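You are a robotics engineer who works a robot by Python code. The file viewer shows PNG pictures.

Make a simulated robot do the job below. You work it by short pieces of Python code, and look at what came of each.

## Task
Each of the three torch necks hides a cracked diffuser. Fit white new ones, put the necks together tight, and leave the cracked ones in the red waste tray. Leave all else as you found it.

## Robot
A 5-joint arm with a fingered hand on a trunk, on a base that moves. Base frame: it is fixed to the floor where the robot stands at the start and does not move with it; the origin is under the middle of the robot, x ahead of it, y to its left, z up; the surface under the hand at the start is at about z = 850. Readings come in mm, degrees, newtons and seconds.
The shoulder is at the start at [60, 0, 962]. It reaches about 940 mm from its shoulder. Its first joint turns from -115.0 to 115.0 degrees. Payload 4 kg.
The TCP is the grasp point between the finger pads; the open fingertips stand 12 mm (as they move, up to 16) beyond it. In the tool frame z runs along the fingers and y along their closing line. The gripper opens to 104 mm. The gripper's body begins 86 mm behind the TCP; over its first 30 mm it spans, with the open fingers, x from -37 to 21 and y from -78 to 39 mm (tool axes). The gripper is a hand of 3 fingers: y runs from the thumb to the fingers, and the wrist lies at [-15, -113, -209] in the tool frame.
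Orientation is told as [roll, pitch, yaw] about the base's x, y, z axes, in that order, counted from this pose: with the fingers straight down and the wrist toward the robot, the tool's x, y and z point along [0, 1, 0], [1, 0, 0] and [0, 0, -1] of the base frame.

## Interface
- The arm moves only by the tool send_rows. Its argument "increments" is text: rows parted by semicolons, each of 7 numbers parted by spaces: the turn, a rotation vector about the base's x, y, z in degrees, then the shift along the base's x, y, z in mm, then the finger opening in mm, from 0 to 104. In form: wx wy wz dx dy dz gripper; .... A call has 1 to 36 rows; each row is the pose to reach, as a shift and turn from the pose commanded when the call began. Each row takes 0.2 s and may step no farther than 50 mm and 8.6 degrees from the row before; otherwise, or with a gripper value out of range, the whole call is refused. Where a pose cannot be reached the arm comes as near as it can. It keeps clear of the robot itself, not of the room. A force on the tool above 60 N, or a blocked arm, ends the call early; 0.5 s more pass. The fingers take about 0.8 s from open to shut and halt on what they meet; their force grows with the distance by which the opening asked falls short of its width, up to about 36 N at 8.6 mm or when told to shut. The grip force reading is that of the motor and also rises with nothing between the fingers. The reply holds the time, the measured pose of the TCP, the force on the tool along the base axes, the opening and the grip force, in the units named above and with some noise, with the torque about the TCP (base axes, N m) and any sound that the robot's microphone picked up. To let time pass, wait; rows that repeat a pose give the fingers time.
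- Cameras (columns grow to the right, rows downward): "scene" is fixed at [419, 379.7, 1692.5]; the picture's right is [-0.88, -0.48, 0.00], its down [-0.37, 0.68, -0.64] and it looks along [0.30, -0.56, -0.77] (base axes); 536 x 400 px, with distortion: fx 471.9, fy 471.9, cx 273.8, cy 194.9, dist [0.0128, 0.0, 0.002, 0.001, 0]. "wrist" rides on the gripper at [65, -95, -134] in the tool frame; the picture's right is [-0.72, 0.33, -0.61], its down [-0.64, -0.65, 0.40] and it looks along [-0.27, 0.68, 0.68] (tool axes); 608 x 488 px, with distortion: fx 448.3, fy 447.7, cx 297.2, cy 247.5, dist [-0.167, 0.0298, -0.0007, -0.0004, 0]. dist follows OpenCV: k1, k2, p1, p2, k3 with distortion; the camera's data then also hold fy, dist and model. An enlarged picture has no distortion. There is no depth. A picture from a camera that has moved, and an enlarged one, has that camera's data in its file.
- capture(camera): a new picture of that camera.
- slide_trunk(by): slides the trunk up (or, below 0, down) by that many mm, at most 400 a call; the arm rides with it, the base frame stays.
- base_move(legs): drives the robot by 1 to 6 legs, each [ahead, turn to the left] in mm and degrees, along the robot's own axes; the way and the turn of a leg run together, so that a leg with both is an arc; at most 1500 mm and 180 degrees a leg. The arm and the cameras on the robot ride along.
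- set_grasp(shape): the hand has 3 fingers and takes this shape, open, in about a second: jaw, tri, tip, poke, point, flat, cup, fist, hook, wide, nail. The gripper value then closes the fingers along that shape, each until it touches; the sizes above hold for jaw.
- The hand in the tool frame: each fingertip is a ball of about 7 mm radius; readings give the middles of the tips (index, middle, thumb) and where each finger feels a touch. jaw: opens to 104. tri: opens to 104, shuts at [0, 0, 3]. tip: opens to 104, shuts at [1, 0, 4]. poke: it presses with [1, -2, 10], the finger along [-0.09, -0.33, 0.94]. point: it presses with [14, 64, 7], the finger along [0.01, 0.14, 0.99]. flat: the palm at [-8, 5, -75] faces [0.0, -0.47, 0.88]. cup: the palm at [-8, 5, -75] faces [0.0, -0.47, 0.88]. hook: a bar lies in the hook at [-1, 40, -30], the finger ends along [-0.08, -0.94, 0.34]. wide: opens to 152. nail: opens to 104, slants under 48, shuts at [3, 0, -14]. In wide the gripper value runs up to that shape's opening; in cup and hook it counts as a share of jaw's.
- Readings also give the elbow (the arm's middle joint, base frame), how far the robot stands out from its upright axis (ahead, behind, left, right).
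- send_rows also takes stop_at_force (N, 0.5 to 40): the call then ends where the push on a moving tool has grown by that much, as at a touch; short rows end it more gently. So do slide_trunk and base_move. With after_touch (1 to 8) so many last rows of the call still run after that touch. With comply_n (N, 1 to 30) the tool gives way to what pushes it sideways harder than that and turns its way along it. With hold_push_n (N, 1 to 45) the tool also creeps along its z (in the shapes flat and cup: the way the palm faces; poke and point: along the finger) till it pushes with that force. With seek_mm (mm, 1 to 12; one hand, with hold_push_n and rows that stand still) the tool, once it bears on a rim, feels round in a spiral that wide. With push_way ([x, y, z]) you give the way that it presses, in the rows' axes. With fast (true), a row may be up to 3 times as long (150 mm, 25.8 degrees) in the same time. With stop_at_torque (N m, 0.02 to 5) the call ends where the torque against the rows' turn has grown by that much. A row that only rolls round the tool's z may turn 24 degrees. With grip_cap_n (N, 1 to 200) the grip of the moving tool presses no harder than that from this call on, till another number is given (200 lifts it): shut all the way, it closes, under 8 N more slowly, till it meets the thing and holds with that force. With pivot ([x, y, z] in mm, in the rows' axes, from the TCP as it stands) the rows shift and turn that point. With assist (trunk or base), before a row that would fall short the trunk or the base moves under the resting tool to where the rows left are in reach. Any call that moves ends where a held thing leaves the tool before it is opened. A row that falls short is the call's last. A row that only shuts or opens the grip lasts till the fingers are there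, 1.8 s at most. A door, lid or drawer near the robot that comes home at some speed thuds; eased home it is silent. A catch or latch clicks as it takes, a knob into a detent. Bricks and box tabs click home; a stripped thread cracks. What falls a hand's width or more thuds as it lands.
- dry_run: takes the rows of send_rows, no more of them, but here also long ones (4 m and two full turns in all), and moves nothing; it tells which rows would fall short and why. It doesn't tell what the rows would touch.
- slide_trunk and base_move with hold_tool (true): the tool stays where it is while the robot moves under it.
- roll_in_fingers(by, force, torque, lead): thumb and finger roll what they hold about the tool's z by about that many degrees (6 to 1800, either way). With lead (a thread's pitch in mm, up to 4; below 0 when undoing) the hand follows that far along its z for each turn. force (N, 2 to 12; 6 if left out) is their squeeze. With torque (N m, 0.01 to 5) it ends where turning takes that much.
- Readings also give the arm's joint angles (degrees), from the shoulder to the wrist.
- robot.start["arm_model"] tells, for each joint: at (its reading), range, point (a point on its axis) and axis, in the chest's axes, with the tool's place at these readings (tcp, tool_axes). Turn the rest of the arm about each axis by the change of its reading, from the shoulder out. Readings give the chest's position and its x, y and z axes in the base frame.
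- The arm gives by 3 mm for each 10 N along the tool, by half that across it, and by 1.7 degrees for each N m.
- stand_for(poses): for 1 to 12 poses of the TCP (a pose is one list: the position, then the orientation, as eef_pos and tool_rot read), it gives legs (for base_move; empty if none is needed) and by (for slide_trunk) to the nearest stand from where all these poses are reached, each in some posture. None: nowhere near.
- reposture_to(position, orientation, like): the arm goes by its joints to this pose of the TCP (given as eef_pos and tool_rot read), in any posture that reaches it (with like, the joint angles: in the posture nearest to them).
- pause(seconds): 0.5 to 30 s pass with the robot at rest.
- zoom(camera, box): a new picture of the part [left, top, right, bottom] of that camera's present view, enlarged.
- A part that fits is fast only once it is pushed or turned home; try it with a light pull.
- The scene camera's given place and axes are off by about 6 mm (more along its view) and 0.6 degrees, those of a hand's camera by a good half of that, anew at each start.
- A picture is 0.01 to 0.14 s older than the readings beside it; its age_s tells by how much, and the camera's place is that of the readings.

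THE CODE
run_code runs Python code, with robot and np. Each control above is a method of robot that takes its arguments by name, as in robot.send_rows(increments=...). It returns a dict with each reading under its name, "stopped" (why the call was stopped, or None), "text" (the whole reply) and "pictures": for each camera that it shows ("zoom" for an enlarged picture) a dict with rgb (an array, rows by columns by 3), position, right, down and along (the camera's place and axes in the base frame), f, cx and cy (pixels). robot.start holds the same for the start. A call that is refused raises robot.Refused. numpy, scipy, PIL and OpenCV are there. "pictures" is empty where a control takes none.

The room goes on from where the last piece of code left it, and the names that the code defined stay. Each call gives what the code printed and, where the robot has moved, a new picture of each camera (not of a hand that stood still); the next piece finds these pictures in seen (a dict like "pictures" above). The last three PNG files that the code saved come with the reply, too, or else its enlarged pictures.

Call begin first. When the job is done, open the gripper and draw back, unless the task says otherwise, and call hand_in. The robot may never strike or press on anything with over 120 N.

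Request:
begin()

```text
The code runs in /workdir/runs/start0.
t: 0.0
eef_pos: [578.2, -348.5, 1202.9]
tool_rot: [-0.5, 0.0, -34.6]
force: [0.1, -0.5, 1.0]
moment: [-0.01, 0.0, 0.03]
grip_width: 103.5
finger_force: 0.0
shape: jaw
fingertips: [[5.4, 58.1, 3.0], [-10.7, 59.3, 3.7], [0.4, -59.0, 1.7]]
joint angles: [35.3, 29.1, 0.0, 38.2, 0.0, 75.8, -0.7]
elbow: [222.4, -116.8, 1240.5]
trunk travel left (down, up): [-475.0, 515.0]
robot x, y, heading: [-1.6, -0.5, -0.2]
stands out: [640.0, 286.0, 326.0, 407.0]
chest position: [1.3, 1.5, 962.6]
chest axes: [[1.0, 0.0, 0.0], [0.0, 1.0, 0.0], [0.0, 0.0, 1.0]]
at 0 s; pictures: scene, wrist
```

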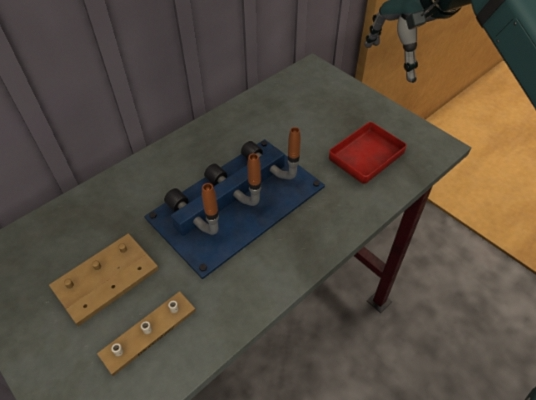

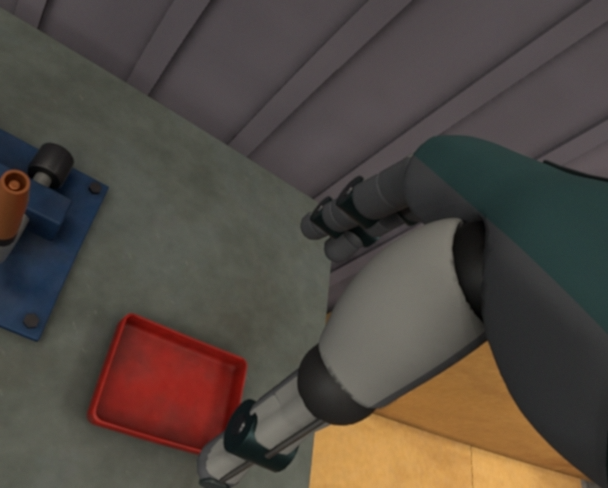

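```python
print(robot.start.keys())
for k,v in robot.start.items():
    if k!='pictures': print(k,v)
for k,v in robot.start['pictures'].items():
    print(k,{a:b for a,b in v.items() if a!='rgb'})
r=robot.zoom(camera='scene',box=[140,110,330,280])
r=robot.zoom(camera='scene',box=[40,225,210,385])
r=robot.zoom(camera='wrist',box=[0,120,130,260])
print(r['text'])
```

```text
dict_keys(['stopped', 'text', 't', 'eef_pos', 'tool_rot', 'force', 'moment', 'grip_width', 'finger_force', 'shape', 'fingertips', 'joint angles', 'elbow', 'trunk travel left (down, up)', 'robot x, y, heading', 'stands out', 'chest position', 'chest axes', 'pictures', 'arm_model'])
stopped None
text t: 0.0
eef_pos: [578.2, -348.5, 1202.9]
tool_rot: [-0.5, 0.0, -34.6]
force: [0.1, -0.5, 1.0]
moment: [-0.01, 0.0, 0.03]
grip_width: 103.5
finger_force: 0.0
shape: jaw
fingertips: [[5.4, 58.1, 3.0], [-10.7, 59.3, 3.7], [0.4, -59.0, 1.7]]
joint angles: [35.3, 29.1, 0.0, 38.2, 0.0, 75.8, -0.7]
elbow: [222.4, -116.8, 1240.5]
trunk travel left (down, up): [-475.0, 515.0]
robot x, y, heading: [-1.6, -0.5, -0.2]
stands out: [640.0, 286.0, 326.0, 407.0]
chest position: [1.3, 1.5, 962.6]
chest axes: [[1.0, 0.0, 0.0], [0.0, 1.0, 0.0], [0.0, 0.0, 1.0]]
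t 0.0
eef_pos [578.2, -348.5, 1202.9]
tool_rot [-0.5, 0.0, -34.6]
force [0.1, -0.5, 1.0]
moment [-0.01, 0.0, 0.03]
grip_width 103.5
finger_force 0.0
shape jaw
fingertips [[5.4, 58.1, 3.0], [-10.7, 59.3, 3.7], [0.4, -59.0, 1.7]]
joint angles [35.3, 29.1, 0.0, 38.2, 0.0, 75.8, -0.7]
elbow [222.4, -116.8, 1240.5]
trunk travel left (down, up) [-475.0, 515.0]
robot x, y, heading [-1.6, -0.5, -0.2]
stands out [640.0, 286.0, 326.0, 407.0]
chest position [1.3, 1.5, 962.6]
chest axes [[1.0, 0.0, 0.0], [0.0, 1.0, 0.0], [0.0, 0.0, 1.0]]
arm_model {'at': [35.27, 29.07, 0.0, 38.16, 0.0, 75.77, -0.73], 'range': [[-112.0, 112.0], [-18.0, 155.0], [0.0, 0.0], [2.0, 147.0], [0.0, 0.0], [-115.0, 115.0], [-172.0, 172.0]], 'point': [[60.0, 0.0, -99.9], [60.0, 0.0, 0.1], [100.4, -28.5, 89.1], [221.3, -114.0, 278.5], [294.9, -166.1, 356.9], [476.4, -294.5, 450.2], [510.8, -318.8, 394.3]], 'axis': [[0.0, 0.0, -1.0], [0.5774, 0.8165, 0.0], [0.0, 0.0, 0.0], [0.5774, 0.8165, 0.0], [0.0, 0.0, 0.0], [0.5774, 0.8165, 0.0], [0.4914, -0.3475, -0.7986]], 'slides': [False, False, False, False, False, False, False], 'tcp': [577.4, -348.0, 240.9], 'tool_axes': [[0.5691, 0.8223, -0.0076], [0.8223, -0.5691, 0.0], [-0.0044, -0.0063, -1.0]]}
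scene {'position': array([ 419. ,  379.7, 1692.5]), 'right': array([-0.8792, -0.4764,  0.    ]), 'down': array([-0.3668,  0.6769, -0.6382]), 'along': array([ 0.304 , -0.5611, -0.7699]), 'f': 471.9, 'cx': 273.8, 'cy': 194.9, 'fy': 471.9, 'dist': array([0.0128, 0.    , 0.002 , 0.001 , 0.    ]), 'model': 'radial', 'age_s': 0.126}
wrist {'position': array([ 537. , -239.5, 1336.2]), 'right': array([-0.1397, -0.7726,  0.6193]), 'down': array([-0.9029, -0.1573, -0.3999]), 'along': array([ 0.4064, -0.615 , -0.6756]), 'f': 448.3, 'cx': 297.2, 'cy': 247.5, 'fy': 447.7, 'dist': array([-0.167 ,  0.0298, -0.0007, -0.0004,  0.    ]), 'model': 'radial', 'age_s': 0.13}
3.15 times; it has an f, cx and cy of its own
at 0 s; pictures: 002_zoom.png, 003_zoom.png, 004_zoom.png
```

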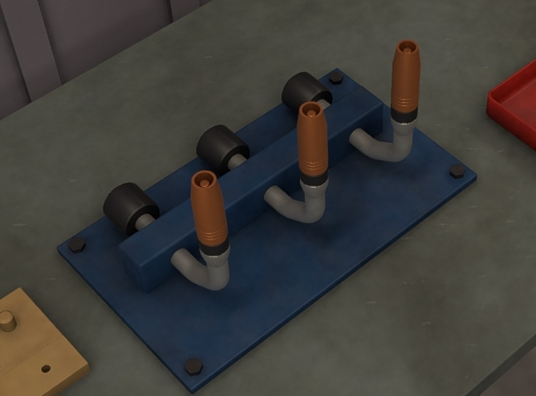

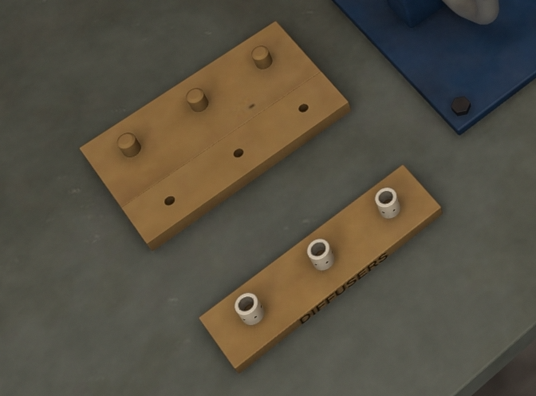

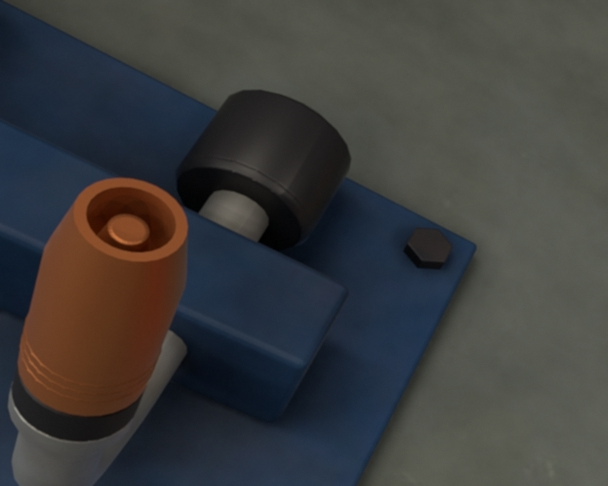

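```python
import cv2
from PIL import Image
def ray(p,u,v):
    f=p['f']; fy=p.get('fy',f)
    d=p.get('dist',None)
    if d is not None and np.any(np.array(d)!=0):
        K=np.array([[f,0,p['cx']],[0,fy,p['cy']],[0,0,1.]])
        xy=cv2.undistortPointsIter(np.array([[[u,v]]],float),K,np.array(d,float),None,None,(3,50,1e-9))[0,0]
    else:
        xy=np.array([(u-p['cx'])/f,(v-p['cy'])/fy])
    r=np.array(p['along'])+xy[0]*np.array(p['right'])+xy[1]*np.array(p['down'])
    return np.array(p['position'],float), r/np.linalg.norm(r)
def onz(p,u,v,z):
    o,r=ray(p,u,v); return o+r*(z-o[2])/r[2]
def proj(p,X):
    X=np.array(X,float)-np.array(p['position'])
    x=X@np.array(p['right']);y=X@np.array(p['down']);z=X@np.array(p['along'])
    x/=z;y/=z
    d=p.get('dist',None)
    if d is not None:
        r2=x*x+y*y;k=1+d[0]*r2+d[1]*r2*r2+d[4]*r2**3
        x,y=x*k+2*d[2]*x*y+d[3]*(r2+2*x*x), y*k+d[2]*(r2+2*y*y)+2*d[3]*x*y
    return np.array([p['cx']+p['f']*x,p['cy']+p.get('fy',p['f'])*y])
def tri(rs):
    A=np.zeros((3,3));b=np.zeros(3)
    for o,r in rs:
        M=np.eye(3)-np.outer(r,r);A+=M;b+=M@o
    X=np.linalg.solve(A,b)
    return X,[round(float(np.linalg.norm(np.cross(X-o,r))),2) for o,r in rs]
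S0=robot.start['pictures']['scene'];W0=robot.start['pictures']['wrist']
print('nozzle top',tri([ray(S0,294.5,130),ray(W0,14,181)]))
print('bolt',tri([ray(S0,264,143.5),ray(W0,95,187)]))
print('bolt',tri([ray(S0,316,184),ray(W0,31,321)]))
for n,(u,v,z) in dict(tray=(367,153,850),d1=(173,305,885),d2=(146,326,885),d3=(117,348,885),p1=(123,245,880),p2=(96,263,880),p3=(68,283,880),h1=(140,268,865),h2=(114,287,865),h3=(85,306,865),tc=(470,150,850),tc2=(312,55,850),tc3=(187,399,850)).items():
    print(n,onz(S0,u,v,z).round(1))
r=robot.zoom(camera='scene',box=[175,170,265,240])
r=robot.zoom(camera='scene',box=[100,290,190,360])
r=robot.zoom(camera='scene',box=[55,235,155,315])
```

```text
nozzle top (array([ 716.74668704, -257.01782174, 1049.05308266]), [0.25, 0.25])
bolt (array([ 847.32049577, -359.22489793,  864.46742675]), [0.03, 0.03])
bolt (array([ 676.9128304 , -302.57690212,  860.67309777]), [0.28, 0.28])
tray [ 611.7 -465.2  850. ]
d1 [776.1 114.2 885. ]
d2 [794.4 170.7 885. ]
d3 [813.6 226.9 885. ]
p1 [948.6  52.4 880. ]
p2 [967.9 111.3 880. ]
p3 [984.6 171.1 880. ]
h1 [891.9  73.3 865. ]
h2 [909.5 131.3 865. ]
h3 [931.1 188.6 865. ]
tc [ 388.8 -598.1  850. ]
tc2 [ 914.8 -781.7  850. ]
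tc3 [667.  232.5 850. ]
at 0 s; pictures: 005_zoom.png, 006_zoom.png, 007_zoom.png
```

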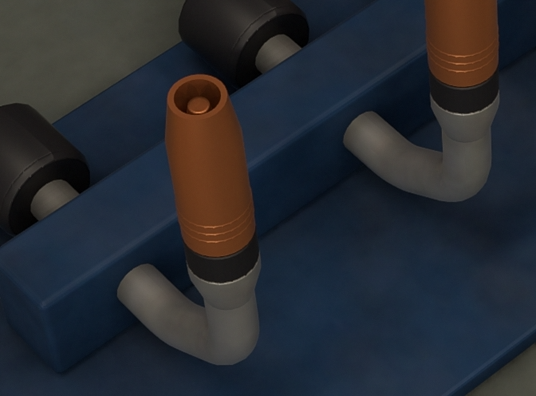

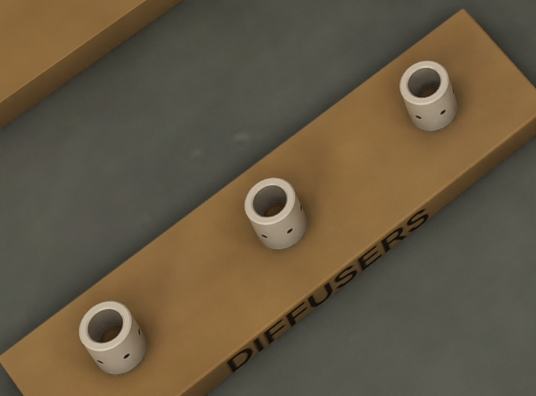

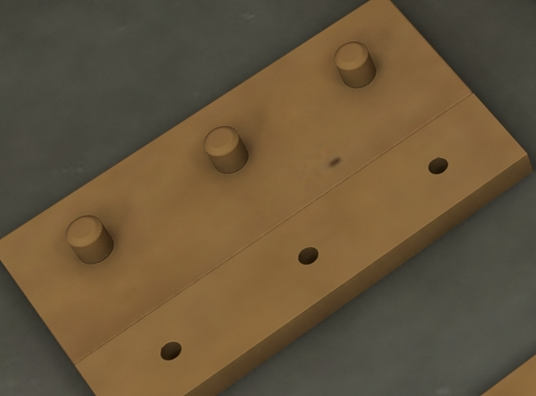

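```python
from scipy.spatial.transform import Rotation as Ro
R0=np.array([[0,1,0],[1,0,0],[0,0,-1.]]).T
def Rof(rpy): return Ro.from_euler('xyz',rpy,degrees=True).as_matrix()@R0
def rpyof(R): return Ro.from_matrix(R@R0.T).as_euler('xyz',degrees=True)
AM=robot.start['arm_model']
def fk(q):
    R=np.eye(3);t=np.zeros(3)
    for i in range(7):
        a=np.array(AM['axis'][i],float)
        if np.linalg.norm(a)<.5: continue
        a/=np.linalg.norm(a)
        Ri=Ro.from_rotvec(a*np.radians(q[i]-AM['at'][i])).as_matrix();p=np.array(AM['point'][i])
        t=t+R@(p-Ri@p);R=R@Ri
    return R@np.array(AM['tcp'])+t, R@np.array(AM['tool_axes']).T
q=list(AM['at']);q[6]=0;q[0]=0
p,R=fk(q);print(p,R.round(4),rpyof(R))
L=[robot.pause(seconds=0.5) for i in range(6)]
for r in L: print(r['eef_pos'],r['tool_rot'],r['joint angles'],r['robot x, y, heading'],r['chest position'],r['force'])
print(L[-1]['text'])
print('leg',onz(S0,380,303,0))
print(robot.stand_for(poses=[[949,52,900,0,0,3],[717,-257,1000,0,0,-28],[612,-465,900,0,0,-50]])['text'])
```

```text
[683.52274082  15.0915452  241.01377979] [[-0.0000e+00  1.0000e+00  0.0000e+00]
 [ 1.0001e+00  0.0000e+00 -0.0000e+00]
 [ 1.0000e-04  0.0000e+00 -1.0000e+00]] [ 0.0014993  -0.00127367  0.00055155]
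[578.2, -348.5, 1202.9] [-0.5, 0.0, -34.6] [35.3, 29.1, 0.0, 38.2, 0.0, 75.8, -0.7] [-1.6, -0.5, -0.2] [1.3, 1.5, 962.6] [0.2, -0.2, 0.5]
[578.2, -348.5, 1202.9] [-0.5, 0.0, -34.6] [35.3, 29.1, 0.0, 38.2, 0.0, 75.8, -0.7] [-1.6, -0.5, -0.2] [1.3, 1.5, 962.6] [-0.2, 0.2, 0.0]
[578.2, -348.5, 1202.9] [-0.5, 0.0, -34.6] [35.3, 29.1, 0.0, 38.2, 0.0, 75.8, -0.7] [-1.6, -0.5, -0.2] [1.3, 1.5, 962.6] [-0.2, 0.7, -0.5]
[578.2, -348.5, 1202.9] [-0.5, 0.0, -34.6] [35.3, 29.1, 0.0, 38.2, 0.0, 75.8, -0.7] [-1.6, -0.5, -0.2] [1.3, 1.5, 962.6] [0.8, 0.5, -0.2]
[578.2, -348.5, 1202.9] [-0.5, 0.0, -34.6] [35.3, 29.1, 0.0, 38.2, 0.0, 75.8, -0.7] [-1.6, -0.5, -0.2] [1.3, 1.5, 962.6] [-0.2, -0.3, 0.1]
[578.2, -348.5, 1202.9] [-0.5, 0.0, -34.6] [35.3, 29.1, 0.0, 38.2, 0.0, 75.8, -0.7] [-1.6, -0.5, -0.2] [1.3, 1.5, 962.6] [-0.2, -0.4, -0.1]
t: 3.1
eef_pos: [578.2, -348.5, 1202.9]
tool_rot: [-0.5, 0.0, -34.6]
force: [-0.2, -0.4, -0.1]
mean force: [-0.13, 0.03, -0.48]
moment: [-0.03, 0.05, -0.01]
grip_width: 103.5
finger_force: 0.0
shape: jaw
fingertips: [[5.4, 58.1, 3.0], [-10.7, 59.3, 3.7], [0.4, -59.0, 1.7]]
joint angles: [35.3, 29.1, 0.0, 38.2, 0.0, 75.8, -0.7]
elbow: [222.4, -116.8, 1240.5]
trunk travel left (down, up): [-475.0, 515.0]
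robot x, y, heading: [-1.6, -0.5, -0.2]
stands out: [640.0, 286.0, 326.0, 407.0]
chest position: [1.3, 1.5, 962.6]
chest axes: [[1.0, 0.0, 0.0], [0.0, 1.0, 0.0], [0.0, 0.0, 1.0]]
leg [ 461.57237434 -569.48236326    0.        ]
legs: [[150.0, 0.0]]
by: 100.0
at 3 s; pictures: scene, wrist
```

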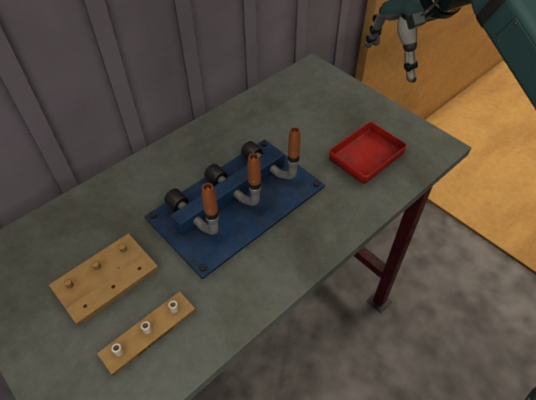

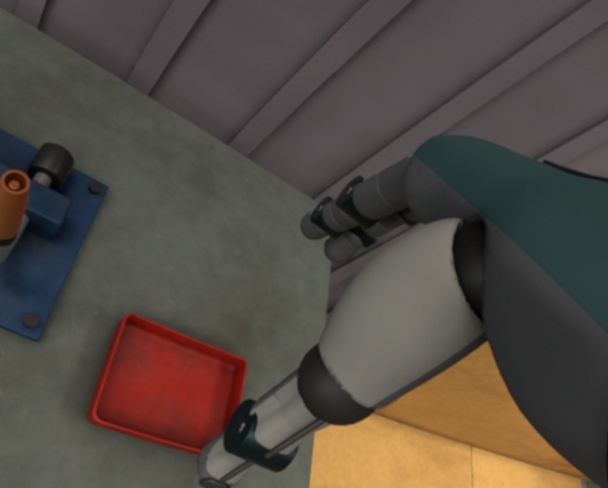

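```python
r=robot.slide_trunk(by=100);print(r['text'])
r=robot.base_move(legs=[[170,0]]);print(r['text'])
```

```text
t: 4.8
eef_pos: [578.0, -347.4, 1301.4]
tool_rot: [-0.5, 0.0, -34.6]
force: [-0.5, 0.3, -1.1]
moment: [-0.02, -0.03, 0.04]
grip_width: 103.5
finger_force: 0.1
shape: jaw
fingertips: [[5.4, 58.1, 3.0], [-10.7, 59.3, 3.7], [0.4, -59.0, 1.7]]
joint angles: [35.3, 28.9, 0.0, 38.5, 0.0, 75.6, -0.7]
elbow: [221.8, -114.7, 1339.7]
trunk travel left (down, up): [-575.0, 415.0]
robot x, y, heading: [-1.6, -0.5, -0.2]
stands out: [640.0, 286.0, 326.0, 407.0]
chest position: [0.9, 0.5, 1061.0]
chest axes: [[1.0, 0.0, -0.0003], [0.0, 1.0, 0.0001], [0.0003, -0.0001, 1.0]]
t: 6.8
eef_pos: [750.0, -345.9, 1302.6]
tool_rot: [-0.4, 0.0, -34.7]
force: [-0.5, -0.2, 1.2]
moment: [0.0, -0.01, 0.03]
grip_width: 103.5
finger_force: 0.1
shape: jaw
fingertips: [[5.4, 58.1, 3.0], [-10.7, 59.3, 3.7], [0.4, -59.0, 1.7]]
joint angles: [35.3, 29.0, 0.0, 38.3, 0.0, 75.7, -0.7]
elbow: [393.2, -111.9, 1340.7]
trunk travel left (down, up): [-575.0, 415.0]
robot x, y, heading: [172.3, -2.0, 0.2]
stands out: [640.0, 286.0, 326.0, 407.0]
chest position: [171.7, -0.2, 1061.7]
chest axes: [[1.0, 0.002, 0.0002], [-0.002, 1.0, 0.0], [-0.0002, 0.0, 1.0]]
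at 7 s; pictures: scene, wrist
```

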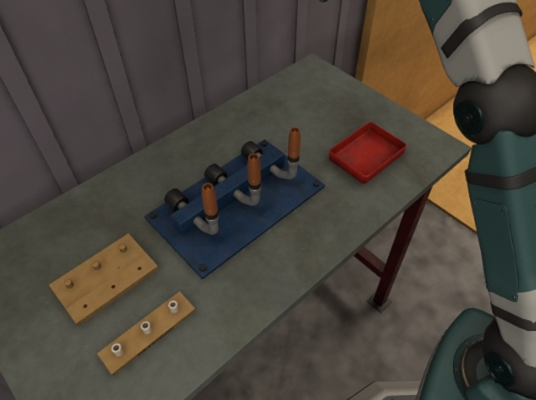

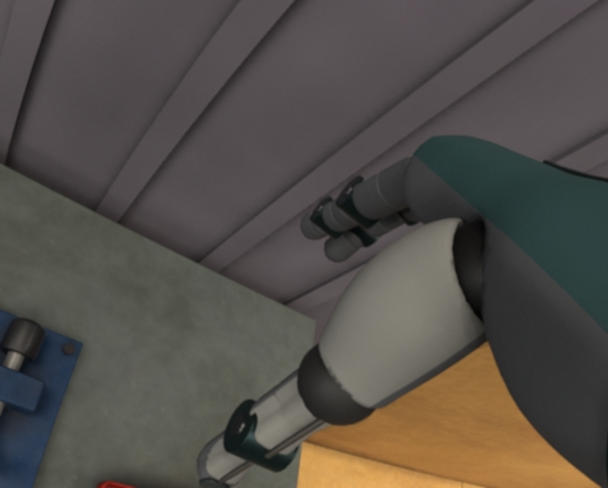

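```python
ST={'r':r,'g':104.0}
def upd(r):
    ST['r']=r; return r
def P(): return np.array(ST['r']['eef_pos'],float)
def RR(): return Rof(ST['r']['tool_rot'])
SH=np.array([231.7,-0.2])
def yaw_for(p):
    d=np.array(p[:2])-SH; rr=np.linalg.norm(d)
    return np.degrees(np.arctan2(d[1],d[0])-np.arcsin(15.09/rr))
def Rdown(p): return Rof([0,0,yaw_for(p)])
def brief(r=None):
    r=r or ST['r']
    s=f"t{r['t']} pos{r['eef_pos']} rot{r['tool_rot']} F{r.get('mean force',r['force'])} M{r['moment']} w{r['grip_width']} ff{r['finger_force']} tips{r['fingertips']}"
    ex=[l for l in r['text'].split('\n') if not any(l.startswith(k) for k in ['t:','eef_pos','tool_rot','force','mean force','moment','grip_width','finger_force','shape','fingertips','joint angles','elbow','trunk travel','robot x','stands out','chest'])]
    print(s,'| stopped:',r['stopped'],'|',ex)
def fmt(rows): return '; '.join(' '.join(f'{x:.3f}' for x in row) for row in rows)
def send(rows,**kw):
    r=robot.send_rows(increments=fmt(rows),**kw); ST['g']=rows[-1][6]; return upd(r)
def path_rows(tgt,g=None,step=30,hold=1,Rt=None):
    g=ST['g'] if g is None else g
    p0=P();Rm=RR();tgt=np.array(tgt,float)
    n=max(1,int(np.ceil(np.linalg.norm(tgt-p0)/step)))
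    Rend=Rdown(tgt) if Rt is None else Rt
    ang=np.degrees(np.linalg.norm(Ro.from_matrix(Rend@Rm.T).as_rotvec()))
    n=max(n,int(np.ceil(ang/6)))
    e0=Ro.from_matrix(Rm@Rdown(p0).T).as_rotvec(); e1=Ro.from_matrix(Rend@Rdown(tgt).T).as_rotvec()
    rows=[]
    for i in range(1,n+1):
        s=i/n;p=p0+(tgt-p0)*s
        Rg=Ro.from_rotvec(e0*(1-s)+e1*s).as_matrix()@Rdown(p)
        w=np.degrees(Ro.from_matrix(Rg@Rm.T).as_rotvec())
        rows.append([*w,*(p-p0),g])
    rows+= [rows[-1]]*hold
    return rows
def goto(tgt,g=None,step=30,hold=1,Rt=None,**kw):
    return send(path_rows(tgt,g,step,hold,Rt),**kw)
def rel(d,g=None,step=5,hold=0,**kw):
    g=ST['g'] if g is None else g
    d=np.array(d,float);n=max(1,int(np.ceil(np.linalg.norm(d)/step)))
    rows=[[0,0,0,*(d*i/n),g] for i in range(1,n+1)]
    rows+=[rows[-1]]*hold
    return send(rows,**kw)
def grip(g,n=2,**kw):
    return send([[0,0,0,0,0,0,g]]*n,**kw)
def shape(s):
    r=upd(robot.set_grasp(shape=s)); ST['g']=104.; return r
def cap(cam='wrist'):
    r=robot.capture(camera=cam); return r['pictures'][cam]
def zoom(box,cam='wrist'):
    r=robot.zoom(camera=cam,box=[float(b) for b in box]); return r['pictures']['zoom']
def save(p,name):
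    Image.fromarray(np.array(p['rgb'] if isinstance(p,dict) else p).astype(np.uint8)).save(name)
shape('tip');brief()
grip(24);brief();save(cap(),'a.png')
grip(0);brief();save(cap(),'b.png')
shape('nail');brief()
grip(20);brief();save(cap(),'c.png')
grip(0);brief()
```

```text
t7.7 pos[750.3, -345.9, 1302.5] rot[-0.4, 0.0, -34.7] F[-0.8, -0.3, -0.5] M[0.0, -0.01, 0.0] w98.0 ff0.0 tips[[-0.1, 58.3, 1.7], [-9.4, -2.8, -41.8], [0.4, -59.0, 1.7]] | stopped: None | []
t10.1 pos[750.3, -345.8, 1302.5] rot[-0.4, 0.0, -34.7] F[-0.01, -0.17, 0.05] M[0.04, -0.01, -0.02] w22.8 ff0.0 tips[[0.2, 18.1, 4.0], [-8.6, -3.9, -46.5], [-0.4, -20.2, 3.2]] | stopped: None | ["joints allow a turn about the tool's z of: [0.0, 0.0]"]
t11.6 pos[750.3, -345.8, 1302.5] rot[-0.4, 0.0, -34.7] F[0.09, -0.17, -0.04] M[0.01, -0.02, 0.0] w0.1 ff35.8 tips[[2.1, 2.7, 3.7], [-9.4, -3.7, -49.2], [-0.7, -5.2, 3.0]] | stopped: None | ["joints allow a turn about the tool's z of: [0.0, 0.0]"]
t12.5 pos[750.3, -345.8, 1302.5] rot[-0.4, 0.0, -34.7] F[-0.4, 0.0, -0.1] M[-0.01, -0.02, 0.01] w95.7 ff0.0 tips[[-0.4, 53.9, 4.3], [-9.1, -4.0, -48.0], [-2.3, -51.3, 4.0]] | stopped: None | []
t14.8 pos[750.3, -345.9, 1302.5] rot[-0.4, 0.0, -34.7] F[0.01, 0.18, 0.31] M[-0.04, 0.01, 0.0] w18.7 ff0.0 tips[[2.8, 15.9, -14.8], [-9.1, -4.5, -46.7], [1.8, -16.7, -14.6]] | stopped: None | ["joints allow a turn about the tool's z of: [0.0, 0.0]"]
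t16.4 pos[750.3, -345.8, 1302.5] rot[-0.4, 0.0, -34.7] F[-0.08, -0.07, -0.17] M[0.03, 0.04, 0.0] w0.0 ff36.1 tips[[4.1, 2.9, -14.2], [-9.2, -4.7, -48.1], [1.7, -7.1, -15.4]] | stopped: None | ["joints allow a turn about the tool's z of: [0.0, 0.0]"]
at 16 s; pictures: scene, wrist, a.png, b.png, c.png
```

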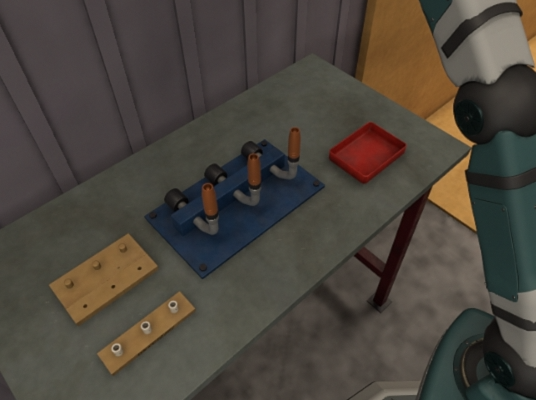

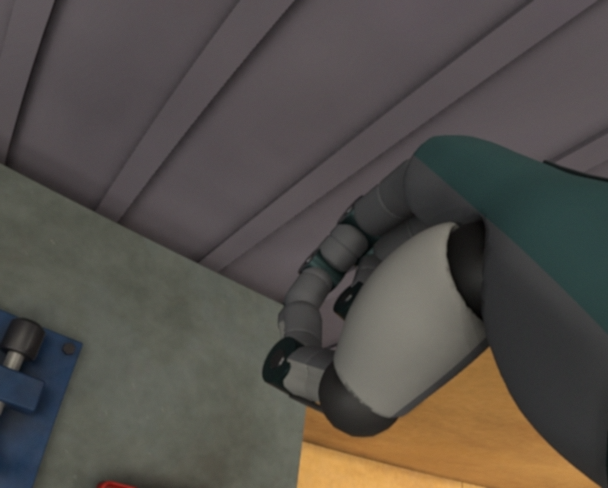

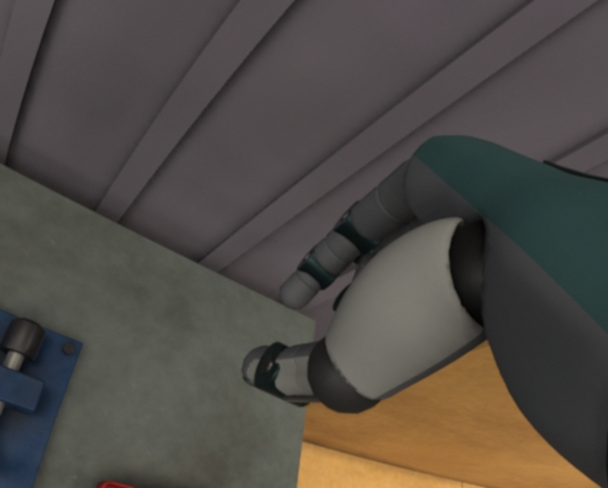

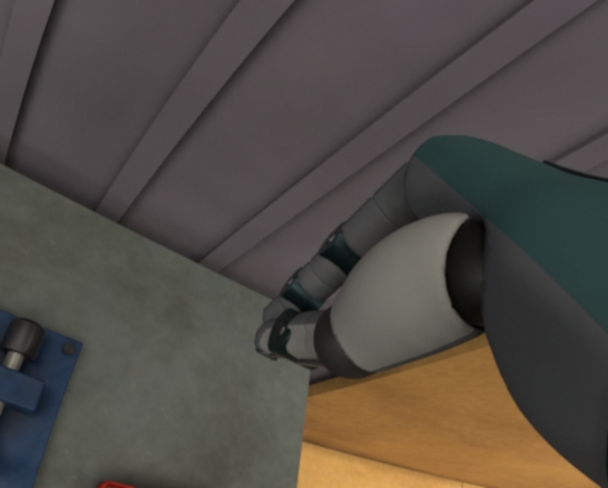

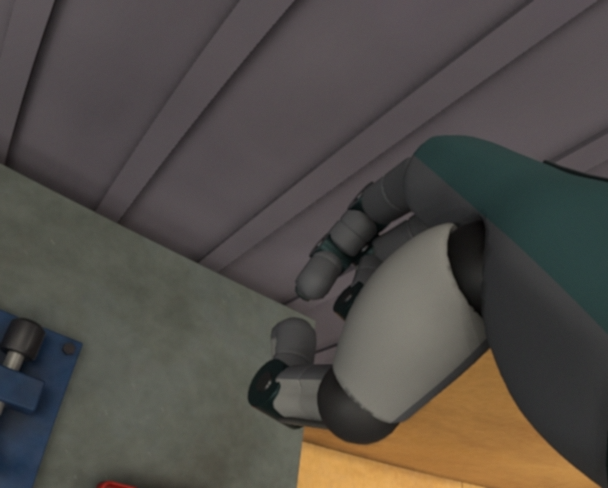

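```python
shape('tip');brief()
grip(104)
goto([740,-190,1150],step=35);brief()
W=cap();print({a:b for a,b in W.items() if a!='rgb'})
```

```text
t17.4 pos[750.3, -345.9, 1302.5] rot[-0.4, 0.0, -34.7] F[-0.6, 0.7, 0.1] M[-0.01, -0.03, 0.05] w94.2 ff0.1 tips[[-0.5, 53.2, 3.7], [-8.6, -3.4, -48.7], [0.0, -55.7, 3.1]] | stopped: None | []
t19.7 pos[740.8, -193.0, 1152.4] rot[-0.4, -0.3, -21.9] F[-0.1, 0.4, 0.3] M[0.0, -0.01, 0.0] w103.9 ff0.1 tips[[0.3, 58.5, 1.8], [-10.0, -4.1, -46.7], [-0.4, -58.4, 2.3]] | stopped: None | ["joints allow a turn about the tool's z of: [0.0, 0.0]"]
{'position': array([ 675.3,  -94.4, 1286.5]), 'right': array([ 0.0324, -0.7851,  0.6185]), 'down': array([-0.8441, -0.3528, -0.4036]), 'along': array([ 0.5352, -0.509 , -0.6741]), 'f': 448.3, 'cx': 297.2, 'cy': 247.5, 'fy': 447.7, 'dist': array([-0.167 ,  0.0298, -0.0007, -0.0004,  0.    ]), 'model': 'radial', 'age_s': 0.108}
at 20 s; pictures: scene, wrist
```

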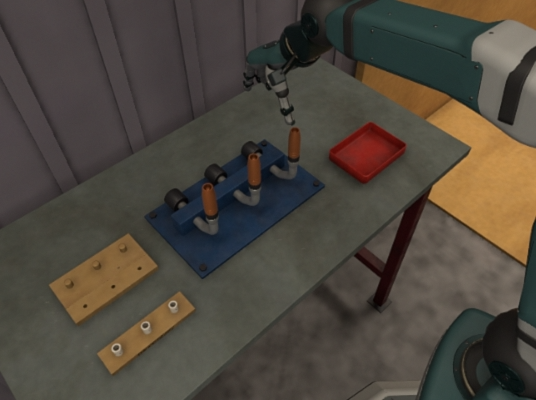

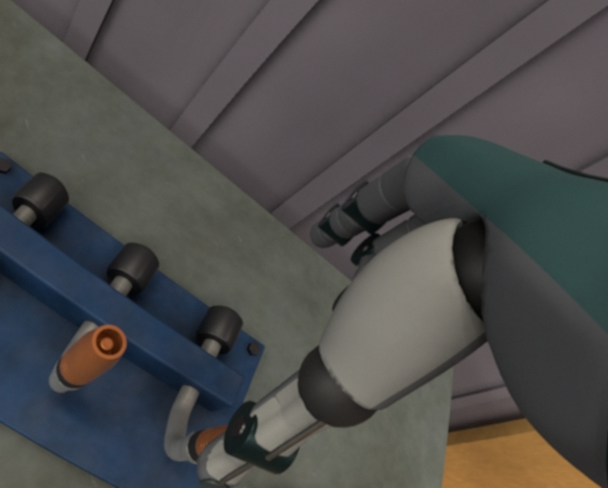

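```python
upd(robot.pause(seconds=0.5));brief();print(ST['r']['joint angles'],ST['r']['chest position'])
for i in range(3):
    goto([740,-190,1150]);brief();print(ST['r']['joint angles'],ST['r']['chest position'])
print(yaw_for([740,-190]))
```

```text
t20.2 pos[742.0, -191.0, 1153.3] rot[-0.3, -0.1, -21.9] F[-0.33, 0.07, -0.35] M[0.02, -0.01, -0.02] w103.9 ff0.1 tips[[0.3, 58.5, 1.8], [-10.0, -4.1, -46.7], [-0.4, -58.4, 2.3]] | stopped: None | []
[22.4, 6.3, 0.0, 95.2, 0.0, 41.4, -0.4] [171.9, -0.2, 1061.7]
t20.9 pos[738.2, -190.6, 1147.9] rot[0.0, 0.3, -22.4] F[0.8, 0.0, -0.1] M[0.0, -0.01, 0.0] w103.9 ff0.0 tips[[0.3, 58.5, 1.8], [-10.0, -4.1, -46.7], [-0.4, -58.4, 2.3]] | stopped: None | ["joints allow a turn about the tool's z of: [0.0, 0.0]"]
[22.3, 6.1, 0.0, 95.9, 0.0, 41.3, 0.2] [171.9, -0.1, 1061.7]
t21.4 pos[740.6, -188.4, 1149.5] rot[-0.3, -0.2, -21.9] F[0.3, -1.4, 0.7] M[-0.01, 0.01, -0.02] w103.9 ff0.1 tips[[0.3, 58.5, 1.8], [-10.0, -4.1, -46.7], [-0.4, -58.4, 2.3]] | stopped: None | ["joints allow a turn about the tool's z of: [0.0, 0.0]"]
[22.1, 6.1, 0.0, 95.8, 0.0, 41.0, -0.3] [171.9, -0.1, 1061.7]
t22.0 pos[739.6, -189.8, 1150.5] rot[0.0, 0.0, -22.2] F[-0.2, 0.0, -0.6] M[-0.06, 0.03, -0.02] w103.9 ff0.0 tips[[0.3, 58.5, 1.8], [-10.0, -4.1, -46.7], [-0.4, -58.4, 2.3]] | stopped: None | ["joints allow a turn about the tool's z of: [0.0, 0.0]"]
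[22.3, 6.1, 0.0, 95.7, 0.0, 41.1, 0.0] [171.8, -0.2, 1061.7]
-22.06940031434969
at 22 s; pictures: scene, wrist
```

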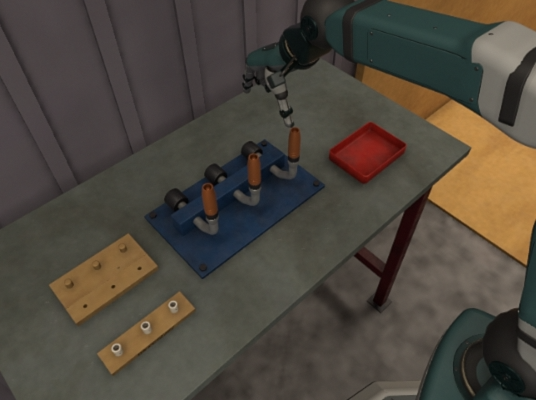

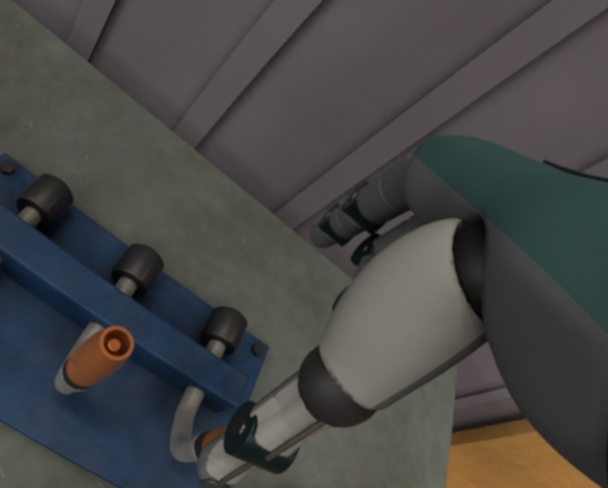

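```python
TA=np.array(AM['tool_axes']).T
WR=TA.T@(np.array(AM['point'][5])-np.array(AM['tcp']));AXT=TA.T@np.array(AM['axis'][6]);print(WR,AXT)
def Rgen(p,pitch=0,roll=0):
    Rl=Ro.from_euler('y',pitch,degrees=True).as_matrix()@R0@Ro.from_rotvec(AXT/np.linalg.norm(AXT)*np.radians(roll)).as_matrix()
    wy=(Rl@WR)[1]
    d=np.array(p[:2])-SH
    az=np.arctan2(d[1],d[0])-np.arcsin(-wy/np.linalg.norm(d))
    return Ro.from_euler('z',az).as_matrix()@Rl
# nominal camera in tool frame
Rm=RR();Wn=cap()
CT=Rm.T@(Wn['position']-P());CR=Rm.T@np.array([Wn['right'],Wn['down'],Wn['along']]).T
print(CT,CR.round(3))
def cur_pr():
    q=ST['r']['joint angles']; return q[1]+q[3]+q[5]-143.0, q[6]
print(cur_pr())
def gen_rows(tgt,pitch,roll,g=None,hold=2):
    g=ST['g'] if g is None else g
    p0=P();Rm=RR();tgt=np.array(tgt,float);a0,b0=cur_pr()
    ang=np.degrees(np.linalg.norm(Ro.from_matrix(Rgen(tgt,pitch,roll)@Rm.T).as_rotvec()))
    n=int(max(1,np.ceil(np.linalg.norm(tgt-p0)/25),np.ceil(ang/5)))
    rows=[]
    for i in range(1,n+1):
        s=i/n;p=p0+(tgt-p0)*s
        Rg=Rgen(p,a0+(pitch-a0)*s,b0+(roll-b0)*s)
        rows.append([*np.degrees(Ro.from_matrix(Rg@Rm.T).as_rotvec()),*(p-p0),g])
    return rows+[rows[-1]]*hold
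N2=np.array([745,-170,1049.])
def pose_view(X,u,v,dist,pitch,roll):
    p=X.copy()
    dcam=np.array([(u-297)/448,(v-247)/448,1]);dcam*=dist/np.linalg.norm(dcam)
    for i in range(8):
        R=Rgen(p,pitch,roll);p=X-R@(CT+CR@dcam)
    return p
plan=[]
for (u,v,dist,pi,ro) in [(170,300,260,0,0),(100,330,230,0,0),(150,180,330,20,0),(200,250,290,25,0),(120,350,260,-20,0),(170,280,270,0,30),(150,300,270,0,-30),(150,250,280,15,-50),(150,300,260,15,50),(140,300,250,20,20),(140,300,250,20,-20)]:
    p=pose_view(N2,u,v,dist,pi,ro);R=Rgen(p,pi,ro)
    low=min((p+R@np.array(c))[2] for c in [[0,66,10],[0,-66,10],[65,-95,-134],[0,-78,-86]])
    print(p.round(0),pi,ro,rpyof(R).round(0),'low',round(low),'cam',(p+R@CT).round(0));plan.append((p,pi,ro,low))
```

```text
[ -15.07673 -113.49915 -209.19265] [-2.4150000e-05  6.0184047e-01  7.9862709e-01]
[  66.50245025  -95.61523995 -135.1       ] [[-0.719 -0.641 -0.269]
 [ 0.325 -0.652  0.685]
 [-0.614  0.406  0.677]]
(-0.09999999999999432, 0.0)
[ 702. -186. 1137.] 0 0 [  0.   0. -23.] low 1127 cam [ 641.  -87. 1272.]
[ 730. -220. 1126.] 0 0 [  0.   0. -25.] low 1116 cam [ 672. -119. 1261.]
[ 645. -213. 1200.] 20 0 [  0.  20. -29.] low 1168 cam [ 639. -133. 1359.]
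[ 704. -189. 1168.] 25 0 [  0.  25. -23.] low 1131 cam [ 704. -116. 1331.]
[ 698. -188. 1147.] -20 0 [ -0. -20. -24.] low 1115 cam [ 600.  -72. 1241.]
[ 670. -180. 1129.] 0 30 [ 18.   4. -50.] low 1115 cam [ 632. -100. 1284.]
[ 720. -178. 1159.] 0 -30 [-18.   4.   4.] low 1145 cam [ 625.  -81. 1274.]
[ 742. -196. 1174.] 15 -50 [-18.  21.  22.] low 1141 cam [ 657. -117. 1310.]
[ 684. -196. 1129.] 15 50 [ 18.  21. -69.] low 1096 cam [ 691. -156. 1303.]
[ 715. -215. 1131.] 20 20 [  6.  21. -44.] low 1098 cam [ 722. -151. 1297.]
[ 755. -206. 1140.] 20 -20 [-6. 21. -5.] low 1107 cam [ 718. -122. 1293.]
at 22 s; pictures: none, as the robot has not moved
```

```python
def view(p=None,zooms=()):
    upd(robot.pause(seconds=0.6))
    W=cap()
    d=dict(W=W,p=P(),R=RR(),q=ST['r']['joint angles'],Z=[])
    for X,half in zooms:
        u,v=proj(W,X)
        if half*1.25<u<608-half*1.25 and half<v<488-half:
            d['Z'].append(zoom([u-half*1.246,v-half,u+half*1.246,v+half]))
        else: d['Z'].append(None)
    return d
V=[]
for i in [0,1,4,6,7,10,3,2,9,8,5]:
    p,pi,ro,low=plan[i]
    rows=gen_rows(p,pi,ro)
    send(rows);brief()
    V.append(view(zooms=[(N2,42)]))
def mont(L,nc,name,sc=1):
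    L=[np.array(x['rgb'] if isinstance(x,dict) else x) for x in L]
    h=max(x.shape[0] for x in L);w=max(x.shape[1] for x in L)
    nr=(len(L)+nc-1)//nc;M=np.zeros((nr*h,nc*w,3),np.uint8)
    for i,x in enumerate(L): M[i//nc*h:i//nc*h+x.shape[0],i%nc*w:i%nc*w+x.shape[1]]=x
    if sc!=1: M=cv2.resize(M,None,fx=sc,fy=sc,interpolation=cv2.INTER_AREA)
    Image.fromarray(M).save(name)
mont([v['W'] for v in V],4,'a.png',0.6);mont([v['Z'][0] for v in V],4,'b.png',0.6)
print({a:b for a,b in V[0]['Z'][0].items() if a!='rgb'})
```

```text
t23.4 pos[703.2, -185.8, 1138.1] rot[-0.1, 0.0, -23.2] F[-0.21, -0.11, -0.05] M[0.03, 0.02, -0.01] w103.9 ff0.1 tips[[0.3, 58.5, 1.8], [-10.0, -4.1, -46.7], [-0.4, -58.4, 2.3]] | stopped: None | ["joints allow a turn about the tool's z of: [0.0, 0.0]"]
t25.1 pos[727.4, -221.0, 1125.6] rot[0.0, 0.0, -25.7] F[0.18, 0.03, 0.03] M[0.01, -0.02, -0.02] w103.9 ff0.0 tips[[0.3, 58.5, 1.8], [-10.0, -4.1, -46.7], [-0.4, -58.4, 2.3]] | stopped: None | ["joints allow a turn about the tool's z of: [0.0, 0.0]"]
t27.4 pos[698.2, -188.7, 1146.7] rot[-0.1, -20.1, -23.5] F[-0.3, 0.49, 0.39] M[0.04, -0.01, 0.01] w103.9 ff0.0 tips[[0.3, 58.5, 1.8], [-10.0, -4.1, -46.7], [-0.4, -58.4, 2.3]] | stopped: None | ["joints allow a turn about the tool's z of: [0.0, 0.0]"]
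t30.0 pos[719.7, -177.4, 1157.7] rot[-17.3, 4.1, 4.0] F[-0.36, 0.19, -0.1] M[0.04, -0.02, -0.04] w103.9 ff0.0 tips[[0.3, 58.5, 1.8], [-10.0, -4.1, -46.7], [-0.4, -58.4, 2.3]] | stopped: None | ["joints allow a turn about the tool's z of: [0.0, 0.0]"]
t32.6 pos[743.9, -196.2, 1174.5] rot[-18.0, 21.6, 22.2] F[0.04, 0.12, 0.01] M[0.03, -0.02, 0.0] w103.9 ff0.2 tips[[0.3, 58.5, 1.8], [-10.0, -4.1, -46.7], [-0.4, -58.4, 2.3]] | stopped: None | ["joints allow a turn about the tool's z of: [0.0, 0.0]"]
t35.1 pos[755.5, -209.5, 1140.6] rot[-6.3, 20.5, -4.7] F[-0.21, -0.12, 0.01] M[0.0, 0.0, 0.01] w103.9 ff0.1 tips[[0.3, 58.5, 1.8], [-10.0, -4.1, -46.7], [-0.4, -58.4, 2.3]] | stopped: None | ["joints allow a turn about the tool's z of: [0.0, 0.0]"]
t37.6 pos[704.0, -187.1, 1167.2] rot[-0.1, 24.7, -23.3] F[-0.07, 0.17, -0.01] M[-0.03, 0.02, 0.01] w103.9 ff0.1 tips[[0.3, 58.5, 1.8], [-10.0, -4.1, -46.7], [-0.4, -58.4, 2.3]] | stopped: None | ["joints allow a turn about the tool's z of: [0.0, 0.0]"]
t39.5 pos[645.2, -211.9, 1199.5] rot[0.0, 20.4, -29.4] F[-0.73, 0.44, -0.02] M[0.0, 0.0, 0.0] w103.9 ff0.1 tips[[0.3, 58.5, 1.8], [-10.0, -4.1, -46.7], [-0.4, -58.4, 2.3]] | stopped: None | ["joints allow a turn about the tool's z of: [0.0, 0.0]"]
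t41.5 pos[715.1, -217.0, 1133.9] rot[6.2, 20.6, -44.0] F[0.56, -0.02, -0.61] M[-0.01, 0.06, 0.01] w103.9 ff0.1 tips[[0.3, 58.5, 1.8], [-10.0, -4.1, -46.7], [-0.4, -58.4, 2.3]] | stopped: None | ["joints allow a turn about the tool's z of: [0.0, 0.0]"]
t43.9 pos[682.3, -194.8, 1127.2] rot[18.1, 21.2, -68.6] F[-0.33, 0.5, -0.43] M[0.01, 0.0, 0.01] w103.9 ff0.0 tips[[0.3, 58.5, 1.8], [-10.0, -4.1, -46.7], [-0.4, -58.4, 2.3]] | stopped: None | ["joints allow a turn about the tool's z of: [0.0, 0.0]"]
t46.7 pos[670.4, -179.9, 1129.2] rot[17.7, 3.8, -49.9] F[0.21, 0.28, 0.11] M[0.03, 0.01, 0.01] w103.9 ff0.0 tips[[0.3, 58.5, 1.8], [-10.0, -4.1, -46.7], [-0.4, -58.4, 2.3]] | stopped: None | ["joints allow a turn about the tool's z of: [0.0, 0.0]"]
{'position': array([ 641.1,  -87.9, 1273.4]), 'right': array([ 0.0152, -0.7885,  0.6149]), 'down': array([-0.8529, -0.3312, -0.4036]), 'along': array([ 0.5218, -0.5183, -0.6776]), 'f': 2461.1, 'cx': 1020.3, 'cy': -50.3, 'age_s': 0.122}
at 47 s; pictures: scene, wrist, a.png, b.png
```

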